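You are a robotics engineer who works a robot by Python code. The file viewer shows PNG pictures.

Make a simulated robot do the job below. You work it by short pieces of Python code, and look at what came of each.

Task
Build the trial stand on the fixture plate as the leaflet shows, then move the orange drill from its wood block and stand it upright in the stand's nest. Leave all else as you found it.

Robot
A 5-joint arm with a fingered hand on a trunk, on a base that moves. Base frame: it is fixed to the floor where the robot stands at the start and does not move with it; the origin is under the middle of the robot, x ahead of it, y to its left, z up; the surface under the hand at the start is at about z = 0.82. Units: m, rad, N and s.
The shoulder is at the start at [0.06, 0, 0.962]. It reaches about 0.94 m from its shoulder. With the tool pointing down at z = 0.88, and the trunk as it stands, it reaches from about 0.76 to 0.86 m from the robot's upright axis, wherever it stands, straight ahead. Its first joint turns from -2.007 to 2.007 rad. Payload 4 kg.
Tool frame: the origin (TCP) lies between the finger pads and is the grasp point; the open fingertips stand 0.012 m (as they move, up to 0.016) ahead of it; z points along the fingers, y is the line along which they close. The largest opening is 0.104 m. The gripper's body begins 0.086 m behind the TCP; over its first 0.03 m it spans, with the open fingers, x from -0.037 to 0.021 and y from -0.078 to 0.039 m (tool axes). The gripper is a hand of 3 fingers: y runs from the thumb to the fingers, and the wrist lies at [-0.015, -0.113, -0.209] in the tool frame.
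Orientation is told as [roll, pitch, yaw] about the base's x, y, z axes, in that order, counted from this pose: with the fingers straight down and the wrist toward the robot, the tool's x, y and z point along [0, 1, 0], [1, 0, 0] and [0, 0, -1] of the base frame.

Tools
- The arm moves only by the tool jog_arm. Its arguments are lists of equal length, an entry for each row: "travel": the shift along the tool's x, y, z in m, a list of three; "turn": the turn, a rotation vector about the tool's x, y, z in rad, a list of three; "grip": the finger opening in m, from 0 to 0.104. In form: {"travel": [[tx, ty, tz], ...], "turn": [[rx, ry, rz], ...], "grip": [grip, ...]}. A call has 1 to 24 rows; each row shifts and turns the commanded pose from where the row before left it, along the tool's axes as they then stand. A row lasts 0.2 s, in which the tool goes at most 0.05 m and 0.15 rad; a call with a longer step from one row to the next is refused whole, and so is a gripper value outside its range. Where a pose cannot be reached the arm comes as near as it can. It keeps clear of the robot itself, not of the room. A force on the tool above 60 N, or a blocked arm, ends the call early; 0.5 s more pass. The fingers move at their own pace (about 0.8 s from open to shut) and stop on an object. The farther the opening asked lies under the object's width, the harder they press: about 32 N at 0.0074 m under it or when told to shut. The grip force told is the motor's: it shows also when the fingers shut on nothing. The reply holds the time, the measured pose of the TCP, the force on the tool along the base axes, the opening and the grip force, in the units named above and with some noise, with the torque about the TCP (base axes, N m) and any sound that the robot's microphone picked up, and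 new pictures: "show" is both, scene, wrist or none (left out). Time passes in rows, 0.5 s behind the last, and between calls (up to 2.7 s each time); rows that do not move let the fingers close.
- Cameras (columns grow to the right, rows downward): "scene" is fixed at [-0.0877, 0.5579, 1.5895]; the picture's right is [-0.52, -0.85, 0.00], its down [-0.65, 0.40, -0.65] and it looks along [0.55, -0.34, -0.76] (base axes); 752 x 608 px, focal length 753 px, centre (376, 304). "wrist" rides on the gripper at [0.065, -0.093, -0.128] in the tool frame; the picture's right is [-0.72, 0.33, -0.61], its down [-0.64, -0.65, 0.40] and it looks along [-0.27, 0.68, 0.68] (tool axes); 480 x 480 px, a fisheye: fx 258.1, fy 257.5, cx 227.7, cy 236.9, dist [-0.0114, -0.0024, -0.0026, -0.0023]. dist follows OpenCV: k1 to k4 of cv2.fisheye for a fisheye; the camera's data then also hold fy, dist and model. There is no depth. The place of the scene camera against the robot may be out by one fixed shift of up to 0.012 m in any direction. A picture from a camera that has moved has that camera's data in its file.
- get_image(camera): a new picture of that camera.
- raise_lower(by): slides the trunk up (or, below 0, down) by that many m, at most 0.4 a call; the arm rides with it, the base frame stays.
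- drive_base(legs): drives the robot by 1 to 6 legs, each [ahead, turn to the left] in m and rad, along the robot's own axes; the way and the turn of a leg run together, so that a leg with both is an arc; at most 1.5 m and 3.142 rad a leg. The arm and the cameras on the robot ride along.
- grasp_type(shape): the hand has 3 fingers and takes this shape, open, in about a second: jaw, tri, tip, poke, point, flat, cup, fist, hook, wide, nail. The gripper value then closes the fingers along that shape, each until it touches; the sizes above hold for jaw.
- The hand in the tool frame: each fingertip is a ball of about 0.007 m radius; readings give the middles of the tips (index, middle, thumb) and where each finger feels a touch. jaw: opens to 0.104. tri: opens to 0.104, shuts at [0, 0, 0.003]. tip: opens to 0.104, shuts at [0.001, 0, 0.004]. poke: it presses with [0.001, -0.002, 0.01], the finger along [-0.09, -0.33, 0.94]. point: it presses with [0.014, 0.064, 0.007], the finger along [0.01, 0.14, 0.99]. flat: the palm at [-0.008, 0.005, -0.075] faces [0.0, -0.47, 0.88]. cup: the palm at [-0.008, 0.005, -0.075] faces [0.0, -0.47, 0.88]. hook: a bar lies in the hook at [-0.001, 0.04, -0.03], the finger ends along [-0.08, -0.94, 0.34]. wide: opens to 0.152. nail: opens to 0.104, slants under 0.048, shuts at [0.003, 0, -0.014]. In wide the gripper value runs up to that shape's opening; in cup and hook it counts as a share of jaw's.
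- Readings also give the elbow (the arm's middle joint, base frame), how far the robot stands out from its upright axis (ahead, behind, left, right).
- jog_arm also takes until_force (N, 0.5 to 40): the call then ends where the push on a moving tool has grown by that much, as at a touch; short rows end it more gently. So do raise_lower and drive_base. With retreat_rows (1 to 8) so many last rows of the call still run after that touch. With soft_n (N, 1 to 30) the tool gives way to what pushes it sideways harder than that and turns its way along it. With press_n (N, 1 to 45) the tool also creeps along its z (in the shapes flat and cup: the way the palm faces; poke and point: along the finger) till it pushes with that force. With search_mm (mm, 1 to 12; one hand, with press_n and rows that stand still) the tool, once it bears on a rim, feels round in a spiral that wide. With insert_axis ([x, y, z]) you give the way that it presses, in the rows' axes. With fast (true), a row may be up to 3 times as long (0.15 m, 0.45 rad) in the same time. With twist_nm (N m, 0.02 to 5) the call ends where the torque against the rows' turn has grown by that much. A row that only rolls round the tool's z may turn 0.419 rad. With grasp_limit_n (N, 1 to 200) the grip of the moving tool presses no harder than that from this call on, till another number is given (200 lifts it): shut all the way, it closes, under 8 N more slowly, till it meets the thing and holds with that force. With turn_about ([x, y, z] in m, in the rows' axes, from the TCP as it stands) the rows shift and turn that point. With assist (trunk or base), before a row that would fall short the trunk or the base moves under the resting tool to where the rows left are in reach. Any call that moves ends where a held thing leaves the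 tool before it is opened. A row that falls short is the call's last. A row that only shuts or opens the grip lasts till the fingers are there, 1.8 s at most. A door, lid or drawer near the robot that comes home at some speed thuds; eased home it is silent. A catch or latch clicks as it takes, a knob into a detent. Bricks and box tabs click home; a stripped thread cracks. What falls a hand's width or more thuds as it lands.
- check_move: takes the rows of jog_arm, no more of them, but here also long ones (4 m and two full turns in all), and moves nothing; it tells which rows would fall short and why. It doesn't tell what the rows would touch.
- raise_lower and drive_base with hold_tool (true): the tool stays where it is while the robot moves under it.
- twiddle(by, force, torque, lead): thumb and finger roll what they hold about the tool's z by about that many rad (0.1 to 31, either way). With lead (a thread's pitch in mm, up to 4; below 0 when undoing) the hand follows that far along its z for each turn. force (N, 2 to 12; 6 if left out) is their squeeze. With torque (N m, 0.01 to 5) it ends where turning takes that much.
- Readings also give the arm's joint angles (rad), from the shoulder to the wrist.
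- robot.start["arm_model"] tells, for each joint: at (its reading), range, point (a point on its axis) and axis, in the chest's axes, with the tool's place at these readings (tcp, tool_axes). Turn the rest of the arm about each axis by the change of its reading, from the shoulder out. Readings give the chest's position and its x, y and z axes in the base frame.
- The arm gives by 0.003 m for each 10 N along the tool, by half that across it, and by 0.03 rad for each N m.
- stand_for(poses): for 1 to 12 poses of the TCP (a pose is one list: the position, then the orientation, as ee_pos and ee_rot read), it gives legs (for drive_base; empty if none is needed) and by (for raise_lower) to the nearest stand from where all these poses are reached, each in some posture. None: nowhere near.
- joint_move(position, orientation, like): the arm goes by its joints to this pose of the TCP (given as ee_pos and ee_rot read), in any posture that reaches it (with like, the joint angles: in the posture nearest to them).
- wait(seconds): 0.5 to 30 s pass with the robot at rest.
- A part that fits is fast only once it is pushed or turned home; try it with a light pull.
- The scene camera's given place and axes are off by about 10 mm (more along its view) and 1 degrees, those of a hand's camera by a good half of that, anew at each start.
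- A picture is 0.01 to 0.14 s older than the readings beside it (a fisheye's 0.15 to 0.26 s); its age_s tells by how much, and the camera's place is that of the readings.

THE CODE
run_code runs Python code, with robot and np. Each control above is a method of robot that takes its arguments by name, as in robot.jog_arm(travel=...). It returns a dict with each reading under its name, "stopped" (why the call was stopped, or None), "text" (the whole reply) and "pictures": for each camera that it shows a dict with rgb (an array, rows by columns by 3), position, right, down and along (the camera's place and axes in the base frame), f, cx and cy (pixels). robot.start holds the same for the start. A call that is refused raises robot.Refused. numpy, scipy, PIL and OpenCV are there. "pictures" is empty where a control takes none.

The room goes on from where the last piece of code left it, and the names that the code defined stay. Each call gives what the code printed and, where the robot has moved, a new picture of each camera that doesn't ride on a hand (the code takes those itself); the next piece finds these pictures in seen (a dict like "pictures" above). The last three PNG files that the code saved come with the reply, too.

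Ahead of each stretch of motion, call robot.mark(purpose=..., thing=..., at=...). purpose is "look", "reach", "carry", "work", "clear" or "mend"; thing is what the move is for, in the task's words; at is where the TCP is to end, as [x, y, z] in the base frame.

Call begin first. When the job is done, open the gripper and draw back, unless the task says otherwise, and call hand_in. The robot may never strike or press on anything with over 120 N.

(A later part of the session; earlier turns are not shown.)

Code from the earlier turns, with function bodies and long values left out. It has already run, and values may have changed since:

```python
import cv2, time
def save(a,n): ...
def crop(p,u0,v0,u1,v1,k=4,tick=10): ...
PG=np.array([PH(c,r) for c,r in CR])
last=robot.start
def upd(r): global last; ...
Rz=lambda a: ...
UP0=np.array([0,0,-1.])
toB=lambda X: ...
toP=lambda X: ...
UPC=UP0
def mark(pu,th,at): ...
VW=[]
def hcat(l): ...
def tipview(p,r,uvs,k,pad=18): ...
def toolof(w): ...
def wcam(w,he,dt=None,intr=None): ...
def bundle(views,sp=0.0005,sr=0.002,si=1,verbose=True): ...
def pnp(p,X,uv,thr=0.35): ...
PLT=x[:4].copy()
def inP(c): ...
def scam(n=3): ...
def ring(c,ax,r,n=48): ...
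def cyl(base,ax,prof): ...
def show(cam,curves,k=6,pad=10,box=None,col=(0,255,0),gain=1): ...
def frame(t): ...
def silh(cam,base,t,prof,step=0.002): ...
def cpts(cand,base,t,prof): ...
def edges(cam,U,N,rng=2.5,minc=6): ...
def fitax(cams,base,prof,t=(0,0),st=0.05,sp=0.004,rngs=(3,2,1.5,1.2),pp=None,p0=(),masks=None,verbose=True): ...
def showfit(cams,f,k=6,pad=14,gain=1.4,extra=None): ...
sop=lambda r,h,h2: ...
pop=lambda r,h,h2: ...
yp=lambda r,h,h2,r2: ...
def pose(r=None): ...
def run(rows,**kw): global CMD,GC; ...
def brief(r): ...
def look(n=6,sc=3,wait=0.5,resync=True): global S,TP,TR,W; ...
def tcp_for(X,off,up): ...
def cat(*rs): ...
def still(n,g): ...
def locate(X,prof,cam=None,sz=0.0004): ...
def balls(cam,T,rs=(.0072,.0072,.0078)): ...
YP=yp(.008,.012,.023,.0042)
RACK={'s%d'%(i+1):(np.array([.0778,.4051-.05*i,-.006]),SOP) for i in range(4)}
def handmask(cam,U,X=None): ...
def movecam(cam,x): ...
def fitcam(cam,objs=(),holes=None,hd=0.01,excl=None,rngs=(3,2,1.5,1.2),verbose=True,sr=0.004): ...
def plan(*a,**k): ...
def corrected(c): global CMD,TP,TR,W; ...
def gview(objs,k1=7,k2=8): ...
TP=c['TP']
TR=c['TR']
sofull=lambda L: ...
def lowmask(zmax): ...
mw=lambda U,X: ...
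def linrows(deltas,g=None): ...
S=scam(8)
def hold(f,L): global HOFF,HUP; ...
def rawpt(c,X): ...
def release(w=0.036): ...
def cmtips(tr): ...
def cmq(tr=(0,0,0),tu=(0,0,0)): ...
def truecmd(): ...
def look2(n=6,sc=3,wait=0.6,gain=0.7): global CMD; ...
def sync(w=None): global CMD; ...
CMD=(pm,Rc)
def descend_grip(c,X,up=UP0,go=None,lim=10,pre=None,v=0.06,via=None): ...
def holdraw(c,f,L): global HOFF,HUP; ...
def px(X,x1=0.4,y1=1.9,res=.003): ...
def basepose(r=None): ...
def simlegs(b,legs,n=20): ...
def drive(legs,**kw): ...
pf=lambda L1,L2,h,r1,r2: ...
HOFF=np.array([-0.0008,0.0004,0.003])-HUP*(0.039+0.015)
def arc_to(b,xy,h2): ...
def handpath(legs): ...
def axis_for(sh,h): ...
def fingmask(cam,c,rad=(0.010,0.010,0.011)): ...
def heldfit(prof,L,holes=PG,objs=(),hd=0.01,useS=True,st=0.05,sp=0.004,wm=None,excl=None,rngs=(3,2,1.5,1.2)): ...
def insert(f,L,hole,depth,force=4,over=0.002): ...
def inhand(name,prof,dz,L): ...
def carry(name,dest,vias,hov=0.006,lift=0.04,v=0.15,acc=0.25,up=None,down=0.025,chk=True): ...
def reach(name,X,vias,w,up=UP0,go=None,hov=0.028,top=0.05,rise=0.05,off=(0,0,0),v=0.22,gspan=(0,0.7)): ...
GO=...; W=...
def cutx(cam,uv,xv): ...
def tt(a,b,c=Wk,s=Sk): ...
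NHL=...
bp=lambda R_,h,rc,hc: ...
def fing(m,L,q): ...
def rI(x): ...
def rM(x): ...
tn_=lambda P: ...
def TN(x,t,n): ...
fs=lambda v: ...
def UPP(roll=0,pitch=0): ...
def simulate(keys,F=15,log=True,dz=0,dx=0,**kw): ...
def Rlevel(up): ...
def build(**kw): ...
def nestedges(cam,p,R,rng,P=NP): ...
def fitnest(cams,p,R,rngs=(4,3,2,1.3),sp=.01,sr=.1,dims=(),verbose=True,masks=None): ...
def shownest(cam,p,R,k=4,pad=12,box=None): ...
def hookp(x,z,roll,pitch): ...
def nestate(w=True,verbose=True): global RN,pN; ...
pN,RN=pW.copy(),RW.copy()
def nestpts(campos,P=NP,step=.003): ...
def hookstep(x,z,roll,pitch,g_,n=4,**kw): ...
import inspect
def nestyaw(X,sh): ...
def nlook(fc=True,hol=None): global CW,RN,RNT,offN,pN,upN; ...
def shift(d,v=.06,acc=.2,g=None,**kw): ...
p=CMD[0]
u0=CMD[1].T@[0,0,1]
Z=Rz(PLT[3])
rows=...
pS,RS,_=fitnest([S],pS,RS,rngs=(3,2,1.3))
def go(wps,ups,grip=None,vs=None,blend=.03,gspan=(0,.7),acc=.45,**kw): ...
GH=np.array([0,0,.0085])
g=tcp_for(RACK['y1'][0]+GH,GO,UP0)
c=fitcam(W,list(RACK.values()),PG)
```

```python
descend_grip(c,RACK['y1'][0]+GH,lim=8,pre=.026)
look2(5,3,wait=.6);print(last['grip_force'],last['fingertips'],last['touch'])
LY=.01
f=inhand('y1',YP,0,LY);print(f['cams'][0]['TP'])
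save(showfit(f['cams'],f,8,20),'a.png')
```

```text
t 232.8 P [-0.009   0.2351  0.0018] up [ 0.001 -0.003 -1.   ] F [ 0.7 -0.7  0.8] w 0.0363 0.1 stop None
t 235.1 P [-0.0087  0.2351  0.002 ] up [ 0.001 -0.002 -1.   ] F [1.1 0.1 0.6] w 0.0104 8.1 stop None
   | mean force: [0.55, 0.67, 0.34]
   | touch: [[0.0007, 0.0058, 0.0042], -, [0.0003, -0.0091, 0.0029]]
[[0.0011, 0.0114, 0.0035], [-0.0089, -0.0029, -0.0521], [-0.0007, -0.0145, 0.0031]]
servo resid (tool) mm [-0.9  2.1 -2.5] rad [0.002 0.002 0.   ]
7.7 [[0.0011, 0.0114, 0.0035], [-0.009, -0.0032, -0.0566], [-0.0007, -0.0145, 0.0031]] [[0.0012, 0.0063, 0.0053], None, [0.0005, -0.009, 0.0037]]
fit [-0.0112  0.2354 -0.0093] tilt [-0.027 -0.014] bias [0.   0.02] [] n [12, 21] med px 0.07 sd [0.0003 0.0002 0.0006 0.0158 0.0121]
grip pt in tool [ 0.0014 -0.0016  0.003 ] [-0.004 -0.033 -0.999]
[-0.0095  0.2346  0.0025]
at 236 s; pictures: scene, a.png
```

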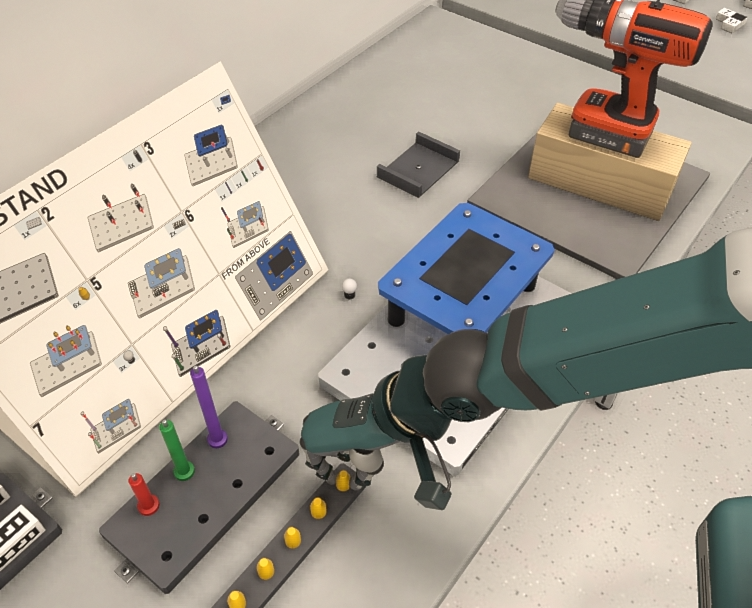

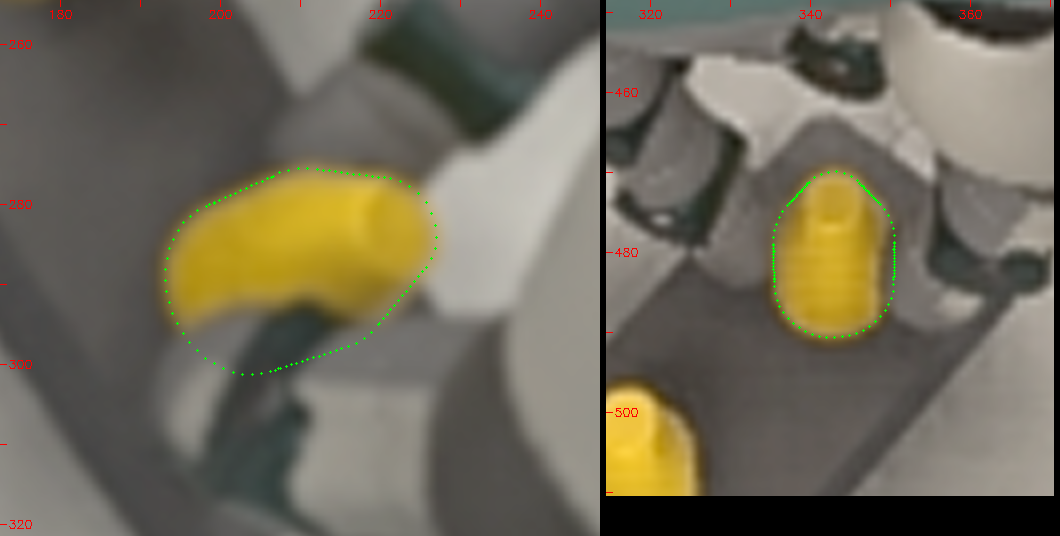

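```python
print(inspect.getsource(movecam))
NESTP,NESTR,_=fitnest([S],np.array([.025,-.05,.0705]),np.eye(3),rngs=(2,1.3),sp=.0007,sr=.002)
YH=[np.array(h) for h in([0,-.065,0],[.045,-.03,0],[-.045,-.03,0],[.045,.03,0],[-.045,.03,0],[0,.065,0])]
hole=NESTP+NESTR@YH[0];del RACK['y1']
HUP=UP0.copy()
carry('yellow pin',hole,[[-.005,.11,.125]],hov=.008,v=.18,acc=.3,down=.022)
def camnest(w,masks=None):
    p,R,_=fitnest([w],NESTP,NESTR,rngs=(5,3,2,1.3),sp=.004,sr=.006,masks=masks or [lambda U,X:handmask(w,U)])
    D=NESTR@R.T;c=dict(w)
    for k in('position','TP'):c[k]=NESTP+D@(w[k]-p)
    for k in('right','down','along','TR'):c[k]=D@w[k]
    return c
look2(5,3);c=camnest(W)
def heldfit2(c,prof,L,st=.05,sp=.003,useS=True,**kw):
    ax=c['TR']@HUP;b=c['TP']+c['TR']@HOFF+L*ax
    f=fitax([c,S] if useS else [c],b,prof,t=ax[:2],st=st,sp=sp,masks=[lambda U,X:handmask(c,U),fingmask(S,c)],**kw);f['cams']=[c,S]
    a=frame(f['t'])[:,2];gp=f['base']+a*((c['TP']+c['TR']@[0,0,.003]-f['base'])@a)
    print('tip',f['base']-L*a,'grip pt in tool',c['TR'].T@(gp-c['TP']),(c['TR'].T@a).round(3),'base in tool',c['TR'].T@(f['base']-c['TP']))
    return f
f=heldfit2(c,YP,LY);print(hole,last['fingertips'])
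save(showfit(f['cams'],f,8,30,extra=[hole]),'a.png')
```

```text
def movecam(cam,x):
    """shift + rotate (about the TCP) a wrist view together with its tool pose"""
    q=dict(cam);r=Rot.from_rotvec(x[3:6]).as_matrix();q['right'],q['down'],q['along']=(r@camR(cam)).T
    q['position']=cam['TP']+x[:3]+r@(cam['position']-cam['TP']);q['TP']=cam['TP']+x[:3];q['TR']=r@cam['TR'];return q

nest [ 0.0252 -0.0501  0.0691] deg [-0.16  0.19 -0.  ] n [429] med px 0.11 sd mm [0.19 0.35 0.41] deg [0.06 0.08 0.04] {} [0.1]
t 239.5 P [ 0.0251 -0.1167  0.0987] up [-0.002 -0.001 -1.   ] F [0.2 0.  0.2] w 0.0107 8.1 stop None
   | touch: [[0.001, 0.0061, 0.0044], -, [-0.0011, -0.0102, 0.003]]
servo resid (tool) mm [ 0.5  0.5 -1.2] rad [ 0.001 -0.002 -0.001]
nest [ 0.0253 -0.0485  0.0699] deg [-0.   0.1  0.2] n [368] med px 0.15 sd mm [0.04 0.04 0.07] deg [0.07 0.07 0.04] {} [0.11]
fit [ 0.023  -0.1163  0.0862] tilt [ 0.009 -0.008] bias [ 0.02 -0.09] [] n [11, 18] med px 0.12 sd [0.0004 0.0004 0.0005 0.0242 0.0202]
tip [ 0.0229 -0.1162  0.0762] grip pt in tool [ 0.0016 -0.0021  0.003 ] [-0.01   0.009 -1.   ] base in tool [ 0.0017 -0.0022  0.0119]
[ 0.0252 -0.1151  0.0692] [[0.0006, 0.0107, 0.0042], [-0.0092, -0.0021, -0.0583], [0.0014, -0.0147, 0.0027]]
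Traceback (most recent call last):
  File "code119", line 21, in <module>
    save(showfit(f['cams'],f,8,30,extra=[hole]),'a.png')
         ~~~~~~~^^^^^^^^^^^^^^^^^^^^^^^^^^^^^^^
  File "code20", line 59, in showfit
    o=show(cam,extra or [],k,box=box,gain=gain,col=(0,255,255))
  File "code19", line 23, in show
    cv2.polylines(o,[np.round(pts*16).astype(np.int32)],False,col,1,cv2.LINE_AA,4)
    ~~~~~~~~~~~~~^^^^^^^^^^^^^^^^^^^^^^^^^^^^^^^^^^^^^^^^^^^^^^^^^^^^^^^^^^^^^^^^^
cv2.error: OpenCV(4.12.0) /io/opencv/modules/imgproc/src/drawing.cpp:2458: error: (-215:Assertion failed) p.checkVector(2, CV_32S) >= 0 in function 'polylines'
at 240 s; pictures: scene
```

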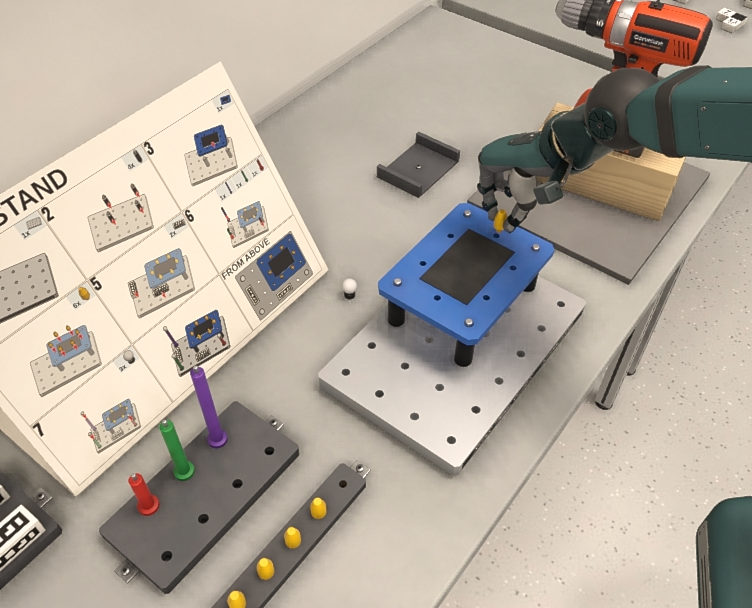

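```python
def ring(X,r):
    t=np.linspace(0,2*np.pi,24);return np.array(X)+np.c_[r*np.cos(t),r*np.sin(t),0*t]
save(showfit(f['cams'],f,10,16,extra=[ring(hole,.004),ring(f['base']-[0,0,.01],.0035)]),'a.png')
```

```text
at 240 s; pictures: a.png
```

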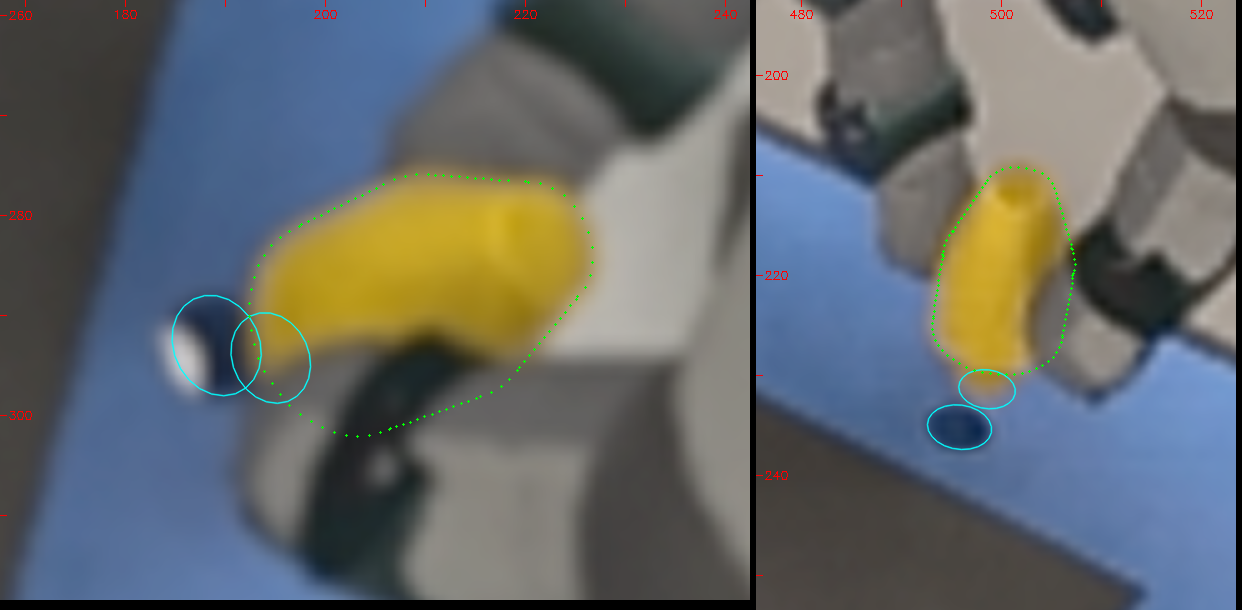

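```python
LY=.009
ok=insert(f,LY,hole,LY,force=3.5,over=.002);print(ok)
look2(5,3,wait=.5);c=camnest(W);f=heldfit2(c,YP,LY);print(f['base']-hole)
save(showfit(f['cams'],f,10,16,extra=[ring(hole,.008)]),'a.png')
```

```text
t 241.5 P [ 0.0281 -0.1163  0.091 ] up [ 0.    -0.001 -1.   ] F [0.3 0.1 1. ] w 0.0104 7.8 stop stopped in row 5: the force on the tool changed by as much as was asked; the commanded pose now lies on the row's line, as far along as the tool got
   | touch: [[0.0004, 0.0062, 0.0045], -, [0.001, -0.01, 0.0031]]
   | stopped in row 5: the force on the tool changed by as much as was asked; the commanded pose now lies on the row's line, as far along as the tool got
tip now at [ 0.0007 -0.0004  0.0002] wanted depth -0.009
False
servo resid (tool) mm [ 0.1  1.4 -1.4] rad [ 0.001  0.    -0.002]
nest [ 0.0254 -0.049   0.0693] deg [0.06 0.06 0.18] n [363] med px 0.15 sd mm [0.03 0.04 0.06] deg [0.06 0.06 0.04] {} [0.09]
fit [ 0.0267 -0.1155  0.0782] tilt [-0.009  0.018] bias [ 0.01 -0.01] [] n [10, 18] med px 0.11 sd [0.0004 0.0004 0.0005 0.025  0.0213]
tip [ 0.0268 -0.1156  0.0692] grip pt in tool [ 0.0018 -0.0015  0.003 ] [ 0.011 -0.015 -1.   ] base in tool [ 0.0017 -0.0014  0.0127]
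[ 0.0014 -0.0003  0.009 ]
at 242 s; pictures: scene, a.png
```

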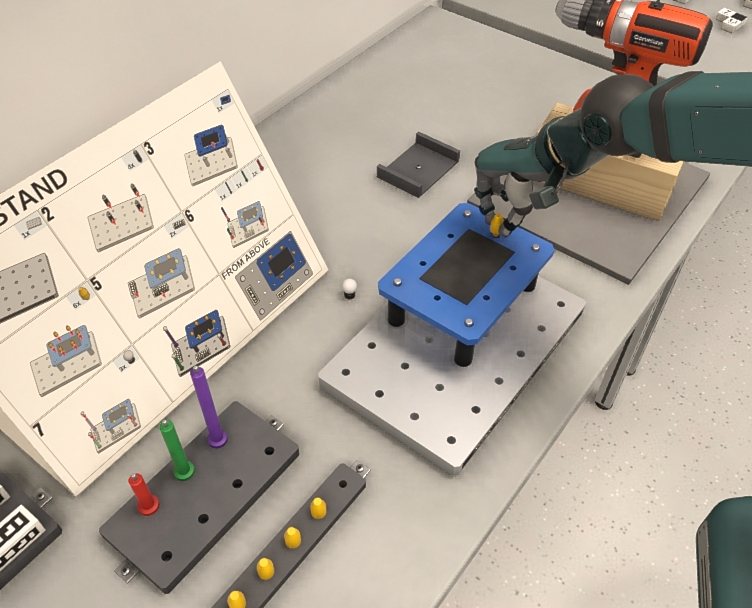

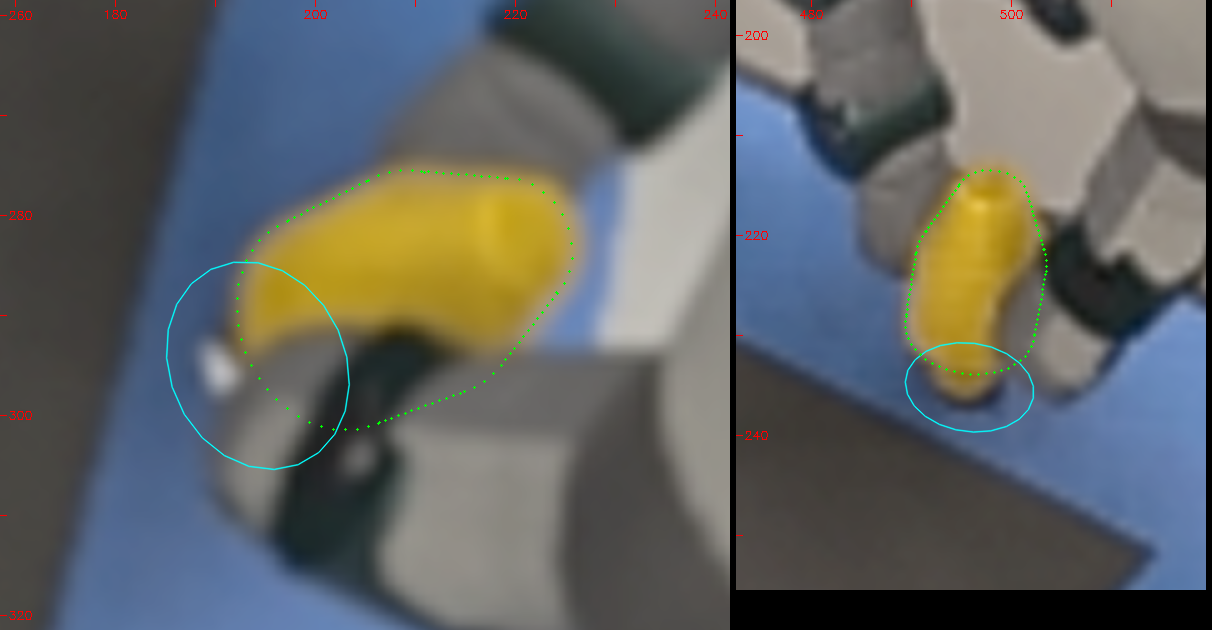

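```python
def insert2(f,L,hole,force=3.5,over=.002,depth=None,up=0.0,step=.004):
    depth=L if depth is None else depth
    tip=hold(f,L);pm,Rm=toolof(W['raw']);e=toP(pm)-toP(CMD[0]);d=hole-tip+e*[1,1,0]
    h=tip[2]-hole[2];z1=min(0,.002-h)+up if h>0 else up;D=h+z1+depth+over;n=max(1,int(np.ceil(D/step)))
    first=[[d[0],d[1],z1*.5]]+([[0,0,z1*.5]] if abs(z1)>.0015 else [])
    if len(first)==1:first[0][2]=z1
    r=run(linrows(first+[[0,0,-D/n]]*n),until_force=force)
    pm,Rm=toolof(robot.get_image(camera='wrist')['pictures']['wrist']);tz=toP(pm+Rm@HOFF)-hole
    print('tip now at',tz,'wanted depth',-depth);return tz[2]<-depth+0.0025
ok=insert2(f,LY,hole,up=.0005);print(ok)
look2(5,3,wait=.5);c=camnest(W);f=heldfit2(c,YP,LY);print(f['base']-hole)
save(showfit(f['cams'],f,10,16,extra=[ring(hole,.008)]),'a.png')
```

```text
t 243.7 P [ 0.0256 -0.1158  0.0824] up [-0.    -0.001 -1.   ] F [0.2 0.2 1.3] w 0.0104 8.2 stop stopped in row 4: the force on the tool changed by as much as was asked; the commanded pose now lies on the row's line, as far along as the tool got
   | touch: [[0.001, 0.0065, 0.0045], -, [0.0015, -0.0102, 0.002]]
   | heard: snap
   | stopped in row 4: the force on the tool changed by as much as was asked; the commanded pose now lies on the row's line, as far along as the tool got
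tip now at [-0.0009  0.     -0.0086] wanted depth -0.009
True
servo resid (tool) mm [-0.   0.4 -0.9] rad [ 0.001 -0.    -0.001]
nest [ 0.0246 -0.0494  0.0696] deg [0.01 0.07 0.1 ] n [353] med px 0.15 sd mm [0.03 0.04 0.06] deg [0.06 0.06 0.04] {} [0.08]
fit [ 0.0256 -0.1153  0.0691] tilt [ 0.012 -0.022] bias [0.   0.06] [] n [7, 18] med px 0.14 sd [0.0005 0.0005 0.0011 0.0315 0.0602]
tip [ 0.0255 -0.1151  0.0601] grip pt in tool [ 0.0008 -0.0007  0.003 ] [-0.022  0.014 -1.   ] base in tool [ 0.0011 -0.0009  0.013 ]
[ 0.0004 -0.0002 -0.0002]
at 244 s; pictures: scene, a.png
```

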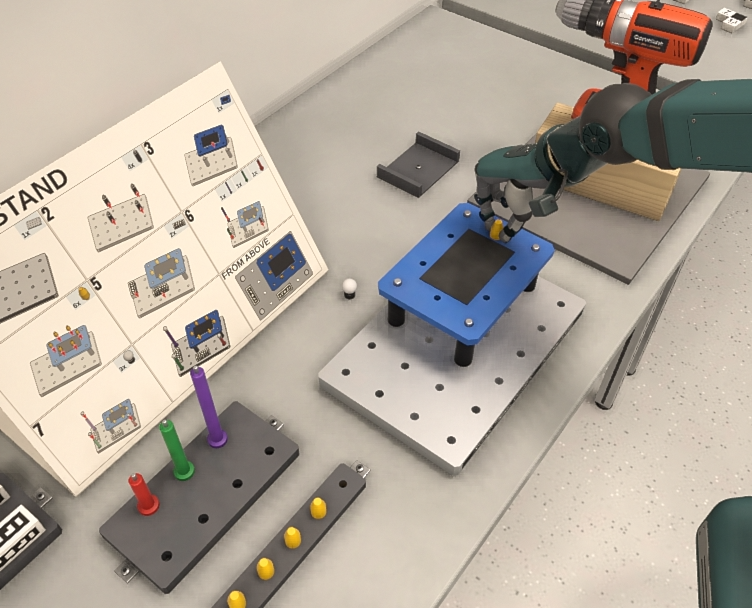

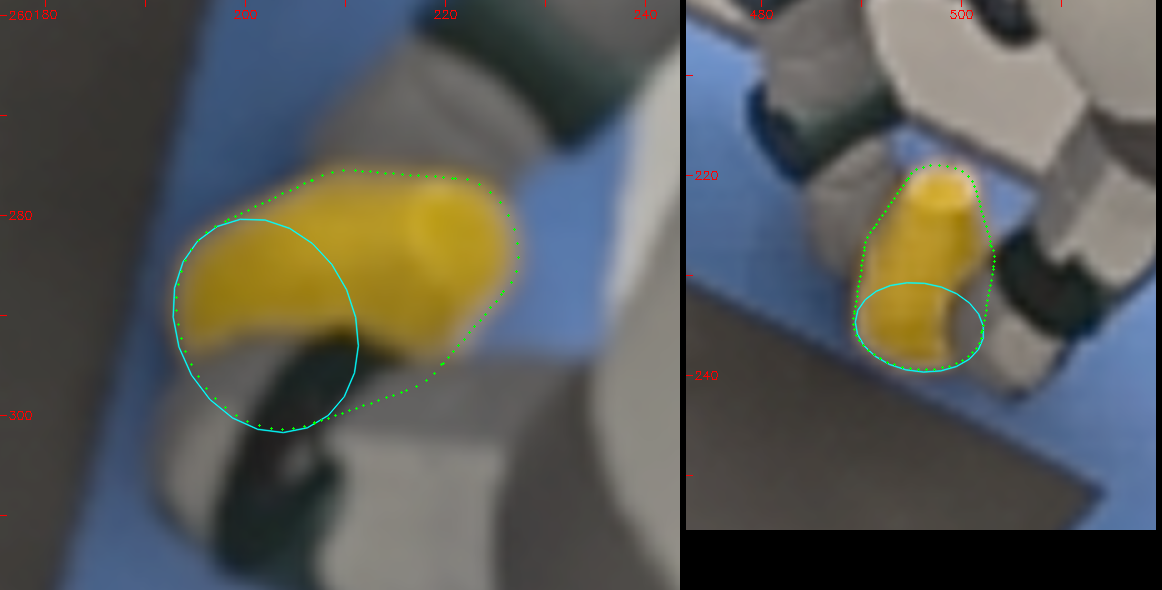

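```python
LOG=[]
def upd(r):
    global last
    last=r;LOG.append({k:v for k,v in r.items() if k!='pictures'})
    if 'heard' in r['text']: print('   ** t',r['time_s'],[l for l in r['text'].split('\n') if 'heard' in l])
    return r
mark('work','yellow pin',CMD[0])
z0=TP[2]
r=run(linrows([[0,0,.0008]]*5),until_force=3.0)
look2(5,3,wait=.6);print(last['mean force'],TP[2]-z0);c=camnest(W);f=heldfit2(c,YP,LY);print(f['base']-hole)
save(showfit(f['cams'],f,10,16,extra=[ring(hole,.008)]),'a.png')
```

```text
t 245.7 P [ 0.027  -0.1184  0.0866] up [ 0.001  0.    -1.   ] F [-0.7  0.2 -1.5] w 0.0111 7.5 stop None
   | touch: [[0.0007, 0.0063, 0.0036], -, [-0.0004, -0.0091, 0.0026]]
servo resid (tool) mm [-2.3  2.1 -1. ] rad [ 0.     0.001 -0.   ]
[0.14, 1.12, -1.99] 0.004044617084565494
nest [ 0.0255 -0.0523  0.0718] deg [-1.4   0.16  0.19] n [352] med px 0.15 sd mm [0.03 0.04 0.07] deg [0.06 0.06 0.03] {} [0.1]
fit [ 0.0224 -0.1124  0.0771] tilt [0.045 0.041] bias [ 0.   -0.26] [] n [6, 17] med px 0.16 sd [0.0009 0.0006 0.0008 0.0541 0.0584]
tip [ 0.022  -0.1127  0.0681] grip pt in tool [ 0.0031 -0.0048  0.0031] [ 0.071  0.029 -0.997] base in tool [ 0.003  -0.0049  0.0053]
[-0.0029  0.0028  0.0078]
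at 246 s; pictures: scene, a.png
```

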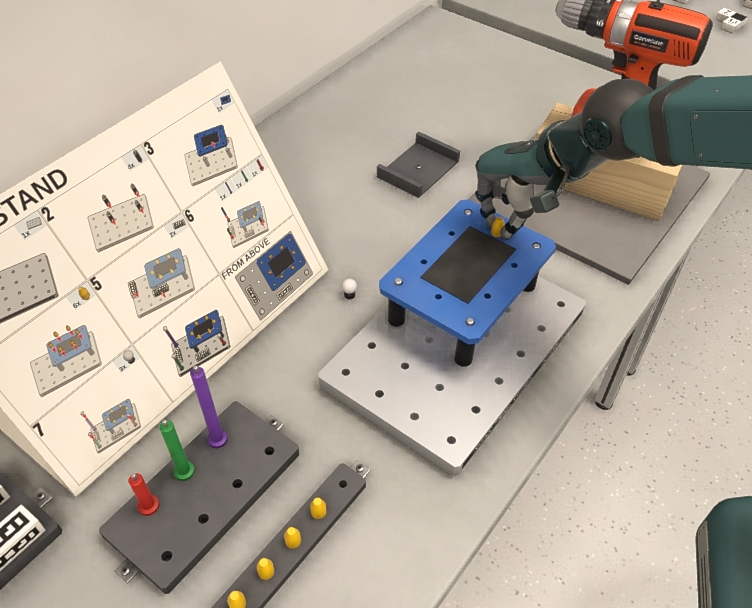

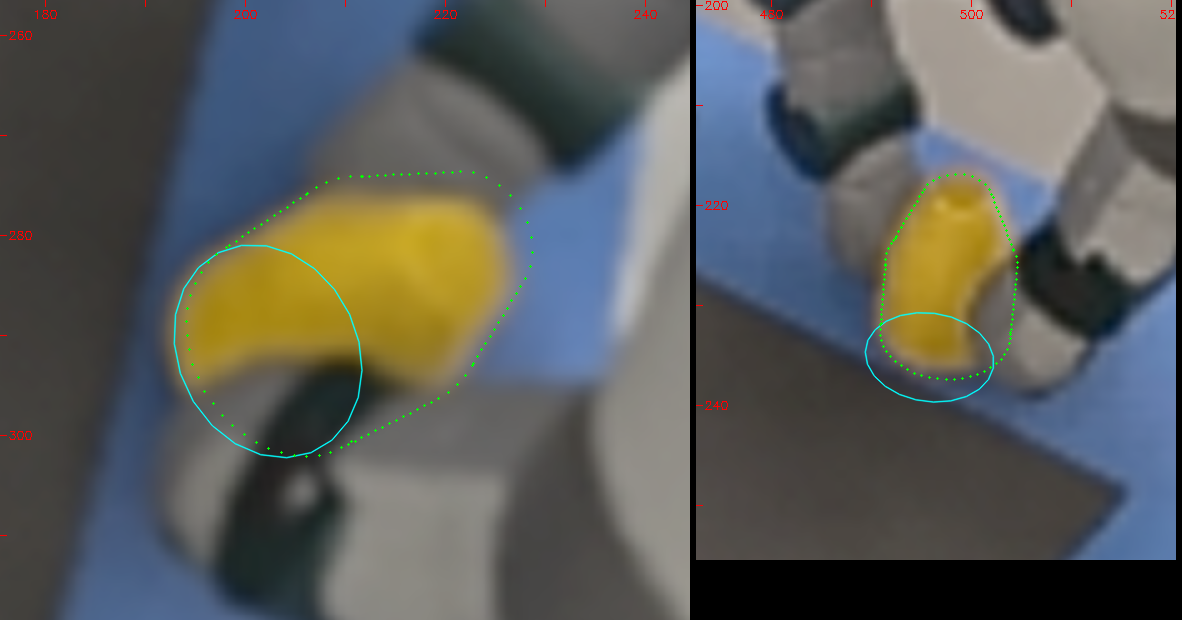

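```python
Sa=VW[-2]['S'];Sb=VW[-1]['S']
save(np.vstack([crop(Sa,370,190,570,370,5,20),crop(Sb,370,190,570,370,5,20)]),'a.png')
d=np.abs(Sa['rgbf']-Sb['rgbf']).sum(2);save(cv2.resize(np.clip(d[190:370,370:570]*3,0,255).astype(np.uint8),None,fx=5,fy=5,interpolation=cv2.INTER_CUBIC),'b.png')
```

```text
at 246 s; pictures: a.png, b.png
```

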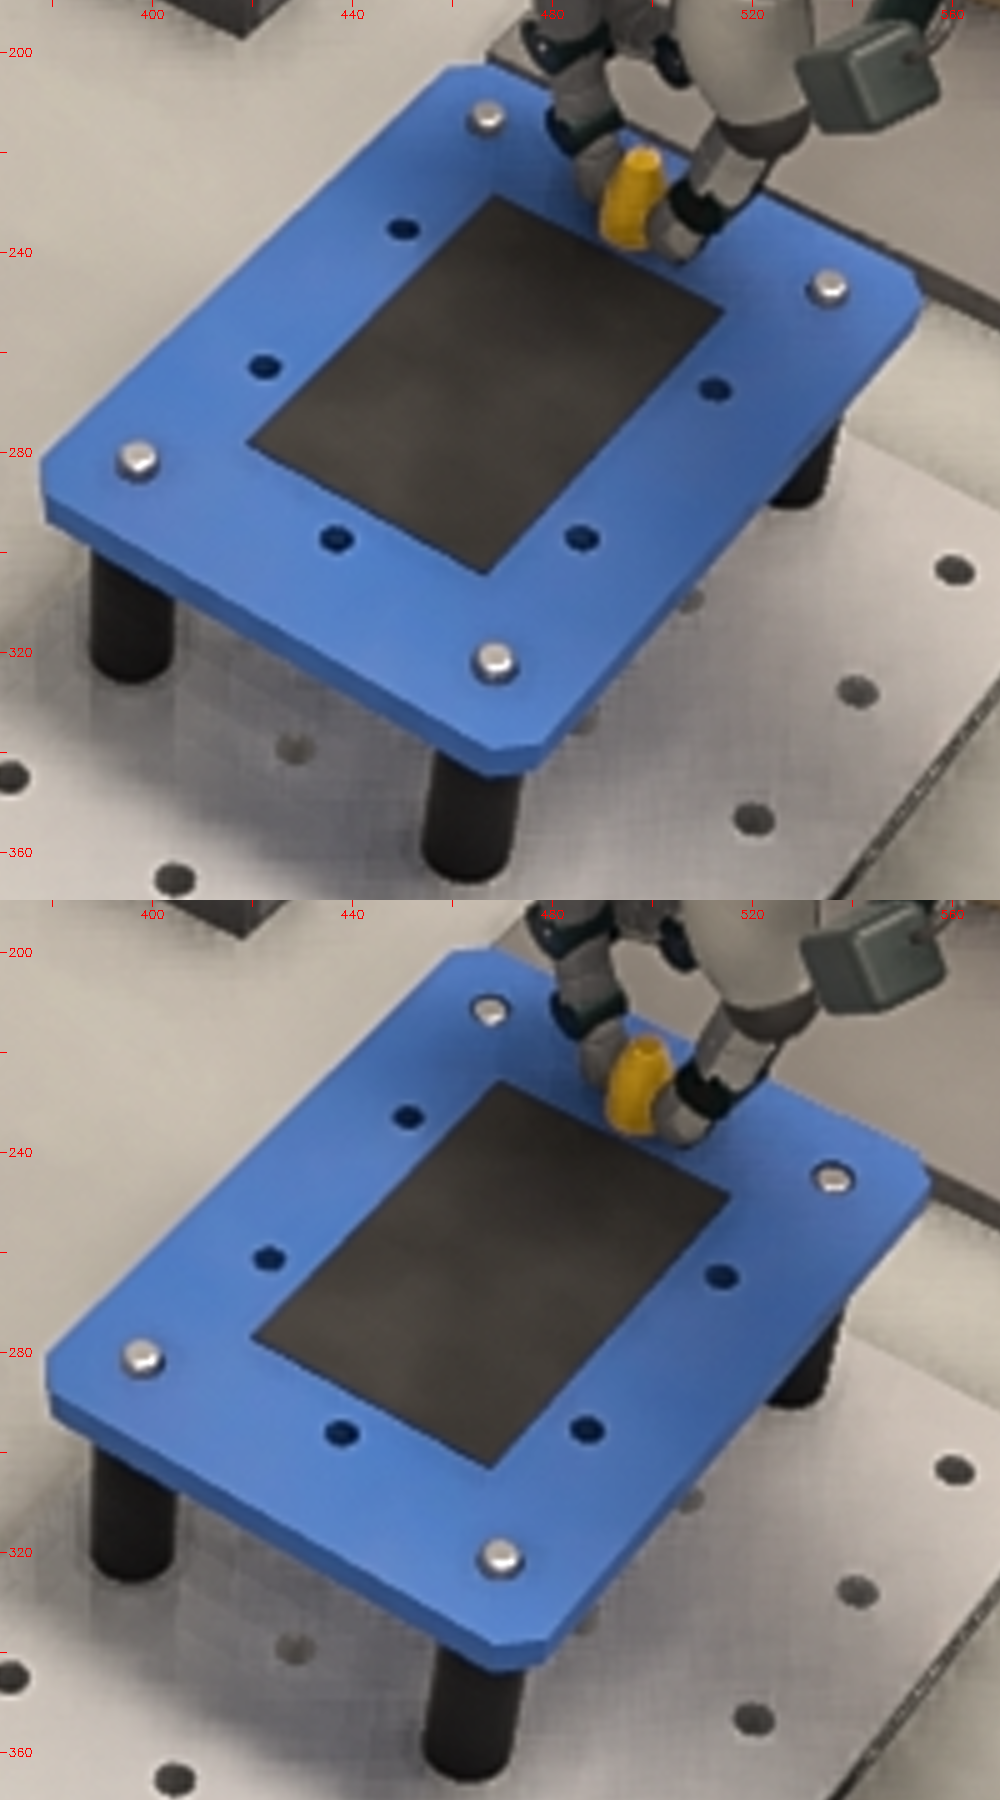

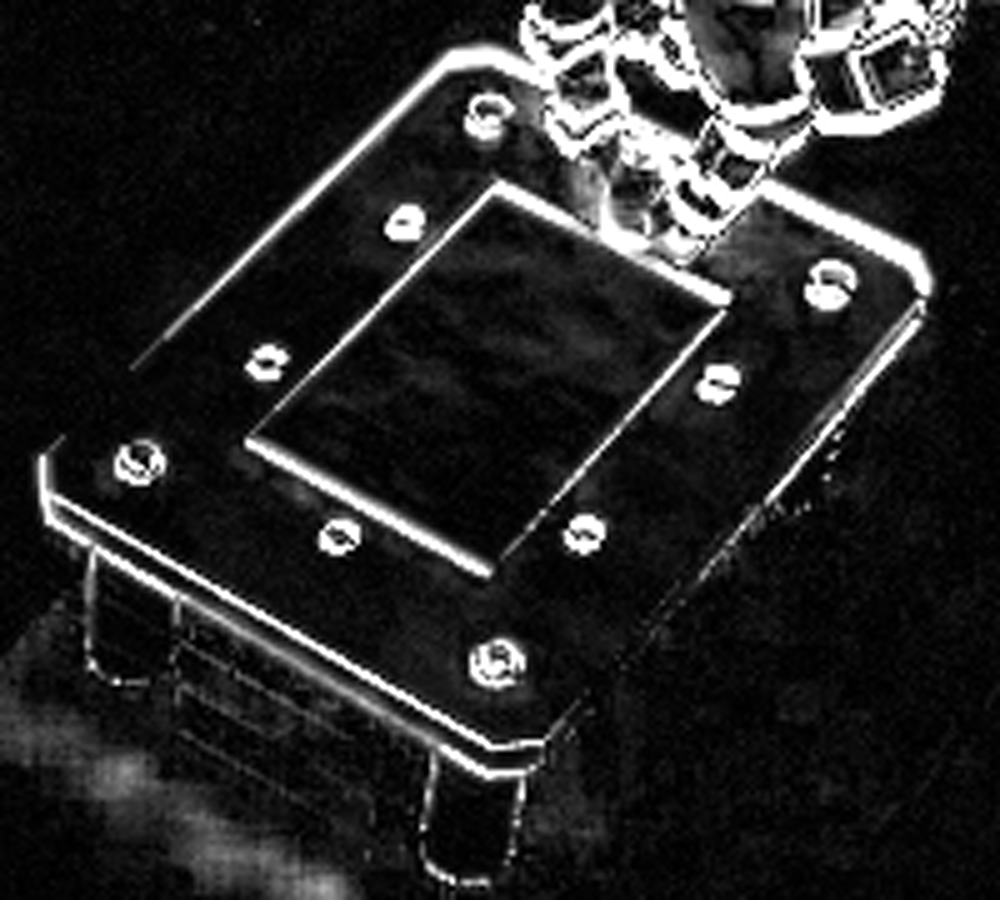

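```python
mark('work','blue nest',CMD[0]-[0,0,.005])
r=run(linrows([[-.0008,.0022,-.002],[0,0,-.0025]]+[[0,0,-.003]]*6),until_force=20)
look2(5,3,wait=.6);print(last['mean force'],last['touch']);p_,R_,_=fitnest([S],NESTP,NESTR,rngs=(3,2,1.3),sp=.001);c=camnest(W)
save(crop(S,370,190,570,370,5,20),'a.png')
```

```text
t 248.4 P [ 0.0271 -0.114   0.0806] up [ 0.002  0.011 -1.   ] F [ 0.7 -0.9  3.1] w 0.0112 8.3 stop stopped in row 8: the force on the tool changed by as much as was asked; the commanded pose now lies on the row's line, as far along as the tool got
   | touch: [[0.0004, 0.0056, 0.005], -, [0.0, -0.0101, 0.0028]]
   | stopped in row 8: the force on the tool changed by as much as was asked; the commanded pose now lies on the row's line, as far along as the tool got
servo resid (tool) mm [-0.1  1.5 -3.4] rad [-0.002  0.003 -0.001]
[1.66, -0.78, 2.71] [[0.0016, 0.0076, 0.0063], None, [-0.0001, -0.0099, 0.0031]]
nest [ 0.0246 -0.0495  0.069 ] deg [-0.22  0.19 -0.23] n [414] med px 0.11 sd mm [0.19 0.36 0.43] deg [0.06 0.08 0.05] {} [0.11]
nest [ 0.0244 -0.0478  0.0696] deg [ 0.09  0.46 -0.  ] n [351] med px 0.16 sd mm [0.03 0.04 0.06] deg [0.06 0.06 0.04] {} [0.08]
at 249 s; pictures: scene, a.png
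```

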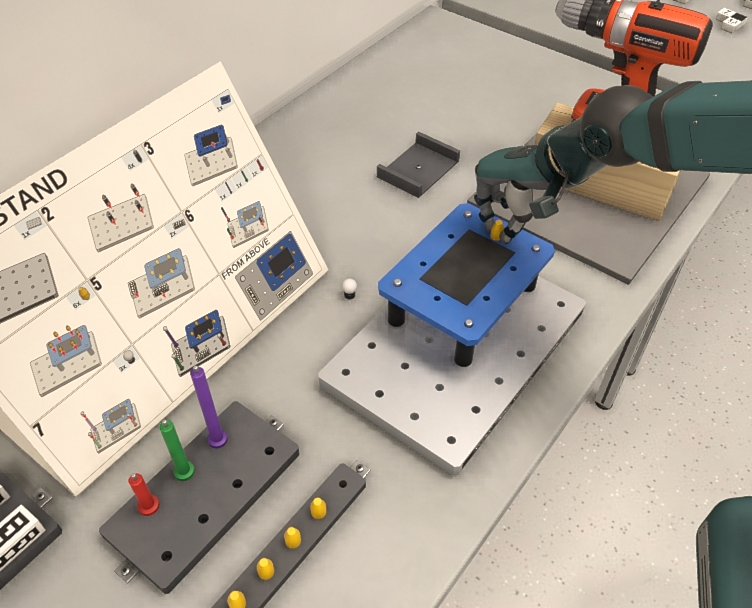

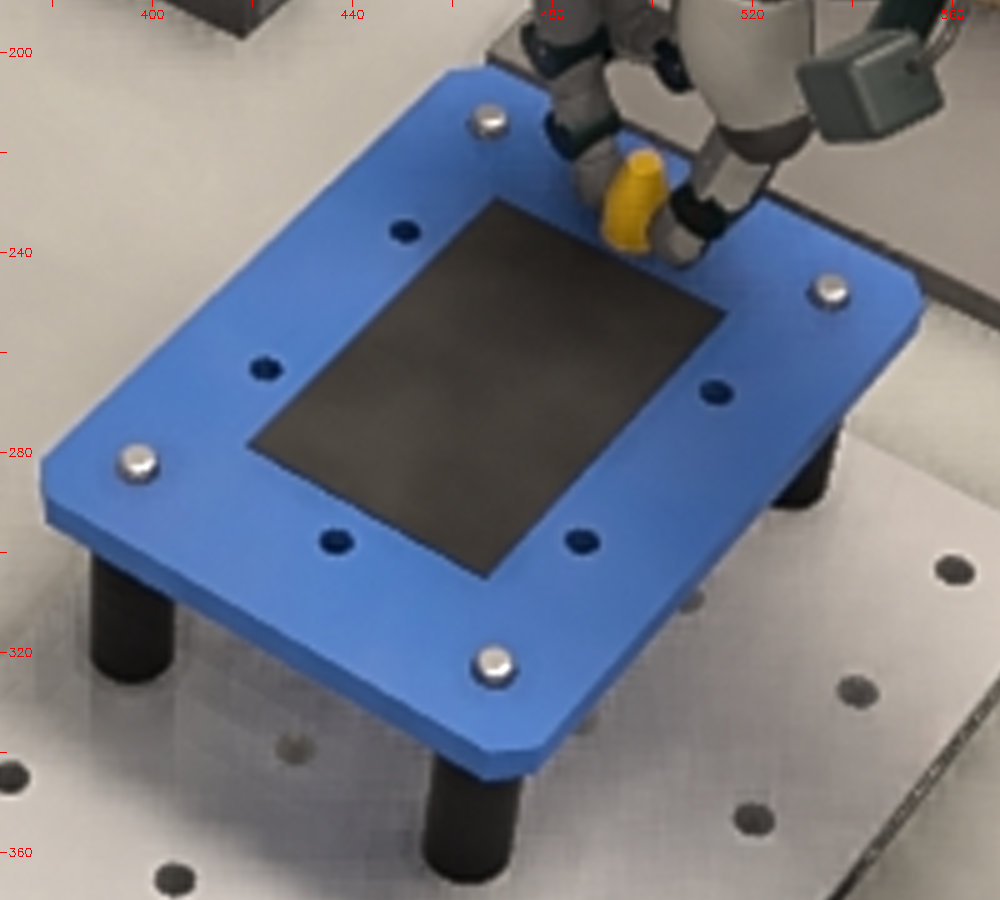

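```python
def ypick(k):
    global c,f,HUP
    mark('clear','yellow pin',CMD[0]+[0,0,.05]);run(still(1,.03))
    reach('yellow pin',RACK[k][0]+GH,[[-.005,.12,.14]],.036,rise=.05,top=.055,v=.28)
    look2(5,3);c=fitcam(W,list(RACK.values()),PG)
    f=fitax([c,S],RACK[k][0],YP,masks=[lambda U,X:handmask(c,U),fingmask(S,c)],st=.005)
    assert np.linalg.norm(f['base']-RACK[k][0])<.0015
    descend_grip(c,RACK[k][0]+GH,lim=8,pre=.026)
    look2(5,3,wait=.6);print(last['grip_force'],last['fingertips'],last['touch'])
    f=inhand(k,YP,0,LY)
    assert last['touch'][0] and last['touch'][2] and abs(f['t']).max()<.1 and np.linalg.norm(f['base']-RACK[k][0])<.003
    HUP=UP0.copy()
def nestnow():
    global NESTP,NESTR
    NESTP,NESTR,_=fitnest([S],np.r_[NESTP[:2],.0695],np.eye(3),rngs=(2,1.3),sp=.0005,sr=.002,verbose=False)
def ymeas(i):
    global c,f,hole
    look2(5,3,wait=.55);nestnow();hole=NESTP+NESTR@YH[i];c=camnest(W);f=heldfit2(c,YP,LY,st=.02,sp=.0015);print('base-hole',f['base']-hole)
def yplace(k,i):
    del RACK[k];h=NESTP+NESTR@YH[i]
    carry('yellow pin',h,[[-.005,.11,.135]]+([[h[0],h[1]+.02,.135]] if i>0 else []),hov=.005,v=.2,acc=.35,down=.03)
    ymeas(i)
    assert abs(f['base']-hole-[0,0,.014]).max()<.005 and abs(f['t']).max()<.08
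    ok=insert2(f,LY,hole)
    if not ok:
        ymeas(i);assert abs(f['base']-hole)[:2].max()<.004
        ok=insert2(f,LY,hole,up=.0005)
    print('OK',ok,'snap' in last['text']);return ok
ypick('y2');yplace('y2',1)
look(3,3,wait=0,resync=False);save(crop(S,370,170,570,350,5,20),'a.png')
```

```text
t 250.7 P [ 0.0259 -0.1144  0.0814] up [ 0.002 -0.002 -1.   ] F [0.9 0.5 0.6] w 0.0335 0.1 stop None
   | mean force: [0.83, -0.38, 0.43]
Traceback (most recent call last):
  File "code127", line 29, in <module>
    ypick('y2');yplace('y2',1)
    ~~~~~^^^^^^
  File "code127", line 4, in ypick
    reach('yellow pin',RACK[k][0]+GH,[[-.005,.12,.14]],.036,rise=.05,top=.055,v=.28)
    ~~~~~^^^^^^^^^^^^^^^^^^^^^^^^^^^^^^^^^^^^^^^^^^^^^^^^^^^^^^^^^^^^^^^^^^^^^^^^^^^
  File "code76", line 8, in reach
    return run(rows)
  File "code21", line 12, in run
    r=upd(robot.jog_arm(**{k:v[i:i+24] for k,v in rows.items()},**kw));GC=rows['grip'][min(n,i+24)-1]
          ~~~~~~~~~~~~~^^^^^^^^^^^^^^^^^^^^^^^^^^^^^^^^^^^^^^^^^^^^^^
Refused: row 4 steps farther than a row can; nothing moved
at 251 s; pictures: scene
```

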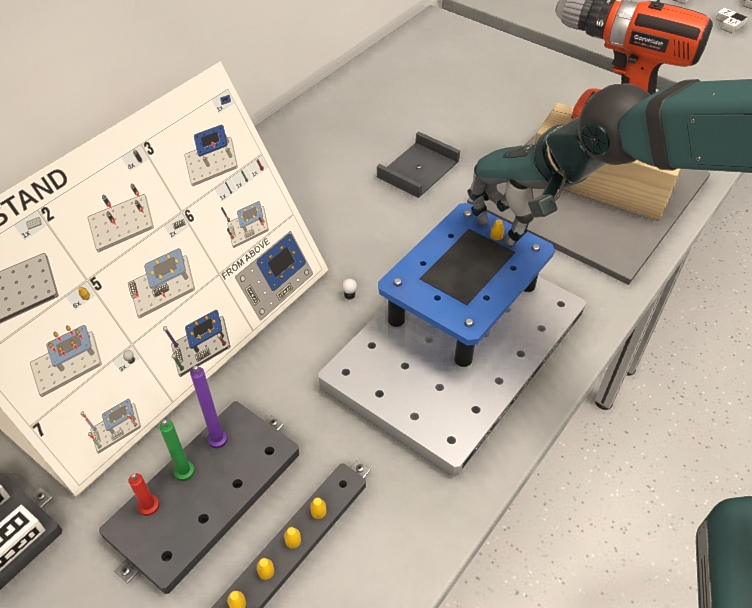

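```python
def ypick(k,opn=True):
    global c,f,HUP
    if opn:mark('clear','yellow pin',CMD[0]+[0,0,.05]);run(still(1,.03))
    reach('yellow pin',RACK[k][0]+GH,[[-.005,.12,.14]],.036,rise=.05,top=.055,v=.235)
    look2(5,3);c=fitcam(W,list(RACK.values()),PG)
    f=fitax([c,S],RACK[k][0],YP,masks=[lambda U,X:handmask(c,U),fingmask(S,c)],st=.005)
    assert np.linalg.norm(f['base']-RACK[k][0])<.0015
    descend_grip(c,RACK[k][0]+GH,lim=8,pre=.026)
    look2(5,3,wait=.6);print(last['grip_force'],last['fingertips'],last['touch'])
    f=inhand(k,YP,0,LY)
    assert last['touch'][0] and last['touch'][2] and abs(f['t']).max()<.1 and np.linalg.norm(f['base']-RACK[k][0])<.003
    HUP=UP0.copy()
ypick('y2',False);yplace('y2',1)
look(3,3,wait=0,resync=False);save(crop(S,370,170,570,350,5,20),'a.png')
```

```text
t 254.2 P [-0.0085  0.2762  0.0295] up [ 0.001  0.005 -1.   ] F [0.2 0.8 0.1] w 0.0375 0.1 stop None
servo resid (tool) mm [ 0.3 -0.3 -1.8] rad [-0.006 -0.    -0.   ]
camfit d [ 0.0021 -0.0006  0.0007] rot [0.0005 0.001  0.0003] n 354 9 med 0.54 sd [0.0001 0.0001 0.0001]
fit [-0.0101  0.2751 -0.01  ] tilt [-0.01  -0.001] bias [0.   0.04] [] n [35, 52] med px 0.14 sd [0.0002 0.0001 0.0003 0.0125 0.0046]
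t 255.9 P [-0.0098  0.2757  0.0003] up [ 0.001  0.006 -1.   ] F [ 0.7 -0.1 -0.3] w 0.0375 0.1 stop None
t 258.0 P [-0.0098  0.2757  0.0003] up [ 0.     0.007 -1.   ] F [ 0.5 -0.5 -0.8] w 0.0107 7.7 stop None
   | mean force: [-0.01, -0.08, 0.31]
   | touch: [[0.0013, 0.0073, 0.0041], -, [-0.0009, -0.0079, 0.0033]]
[[0.0014, 0.0124, 0.0045], [-0.0073, -0.0031, -0.0515], [-0.0001, -0.0131, 0.0034]]
servo resid (tool) mm [-0.8  2.3  0.1] rad [-0.007  0.     0.001]
8.3 [[0.0014, 0.0124, 0.0045], [-0.008, -0.0026, -0.0573], [-0.0001, -0.0131, 0.0034]] [[0.0011, 0.0079, 0.0042], None, [-0.0001, -0.0079, 0.003]]
fit [-0.0106  0.2753 -0.0085] tilt [0.007 0.02 ] bias [-0.04  0.24] [] n [12, 20] med px 0.07 sd [0.0005 0.0002 0.0008 0.0185 0.0133]
grip pt in tool [ 0.0011 -0.0001  0.003 ] [ 0.013  0.02  -1.   ]
t 262.5 P [ 0.0698 -0.0817  0.0954] up [-0.002  0.    -1.   ] F [-0.7 -0.2  0.5] w 0.0098 7.8 stop None
   | touch: [[0.0012, 0.0078, 0.0042], -, [0.0007, -0.008, 0.0033]]
servo resid (tool) mm [ 0.1  1.3 -1.7] rad [-0.    -0.002 -0.004]
nest [ 0.0246 -0.0502  0.0696] deg [-0.17  0.09  0.11] n [326] med px 0.13 sd mm [0.03 0.04 0.06] deg [0.07 0.09 0.03] {} [0.13]
fit [ 0.071  -0.0808  0.0816] tilt [-0.    -0.007] bias [0.01 0.  ] [] n [12, 18] med px 0.16 sd [0.0004 0.0004 0.0007 0.0174 0.0156]
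tip [ 0.071  -0.0807  0.0726] grip pt in tool [0.0009 0.0007 0.003 ] [-0.01  0.   -1.  ] base in tool [0.001  0.0007 0.013 ]
base-hole [ 0.0011 -0.0006  0.0126]
t 264.6 P [ 0.0681 -0.0806  0.0899] up [-0.001  0.001 -1.   ] F [-0.9  0.2  2.6] w 0.0106 7.7 stop stopped in row 5: the force on the tool changed by as much as was asked; the commanded pose now lies on the row's line, as far along as the tool got
   | touch: [[0.0014, 0.0084, 0.0039], -, [0.0012, -0.0066, 0.0028]]
   | stopped in row 5: the force on the tool changed by as much as was asked; the commanded pose now lies on the row's line, as far along as the tool got
tip now at [-0.0007  0.0005 -0.0017] wanted depth -0.009
servo resid (tool) mm [ 0.6  0.5 -1.4] rad [-0.001 -0.001 -0.001]
nest [ 0.0242 -0.0483  0.0687] deg [-0.29  0.01  0.05] n [325] med px 0.14 sd mm [0.03 0.04 0.06] deg [0.07 0.09 0.03] {} [0.17]
fit [ 0.0703 -0.0824  0.0774] tilt [ 0.01 -0.  ] bias [-0.08 -0.11] [] n [13, 21] med px 0.12 sd [0.0003 0.0004 0.0005 0.0175 0.0208]
tip [ 0.0702 -0.0824  0.0684] grip pt in tool [0.0003 0.0015 0.003 ] [ 0.002  0.008 -1.   ] base in tool [0.0003 0.0014 0.0128]
base-hole [ 0.0004 -0.0023  0.0083]
t 266.4 P [ 0.0685 -0.0789  0.0895] up [-0.001  0.001 -1.   ] F [ 0.2 -0.4  0.1] w 0.01 7.7 stop stopped in row 4: the force on the tool changed by as much as was asked; the commanded pose now lies on the row's line, as far along as the tool got
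   | touch: [[0.0008, 0.0082, 0.004], -, [-0.0003, -0.0069, 0.0031]]
   | stopped in row 4: the force on the tool changed by as much as was asked; the commanded pose now lies on the row's line, as far along as the tool got
tip now at [ 0.0007 -0.0007 -0.0011] wanted depth -0.009
OK False False
at 266 s; pictures: scene, a.png
```

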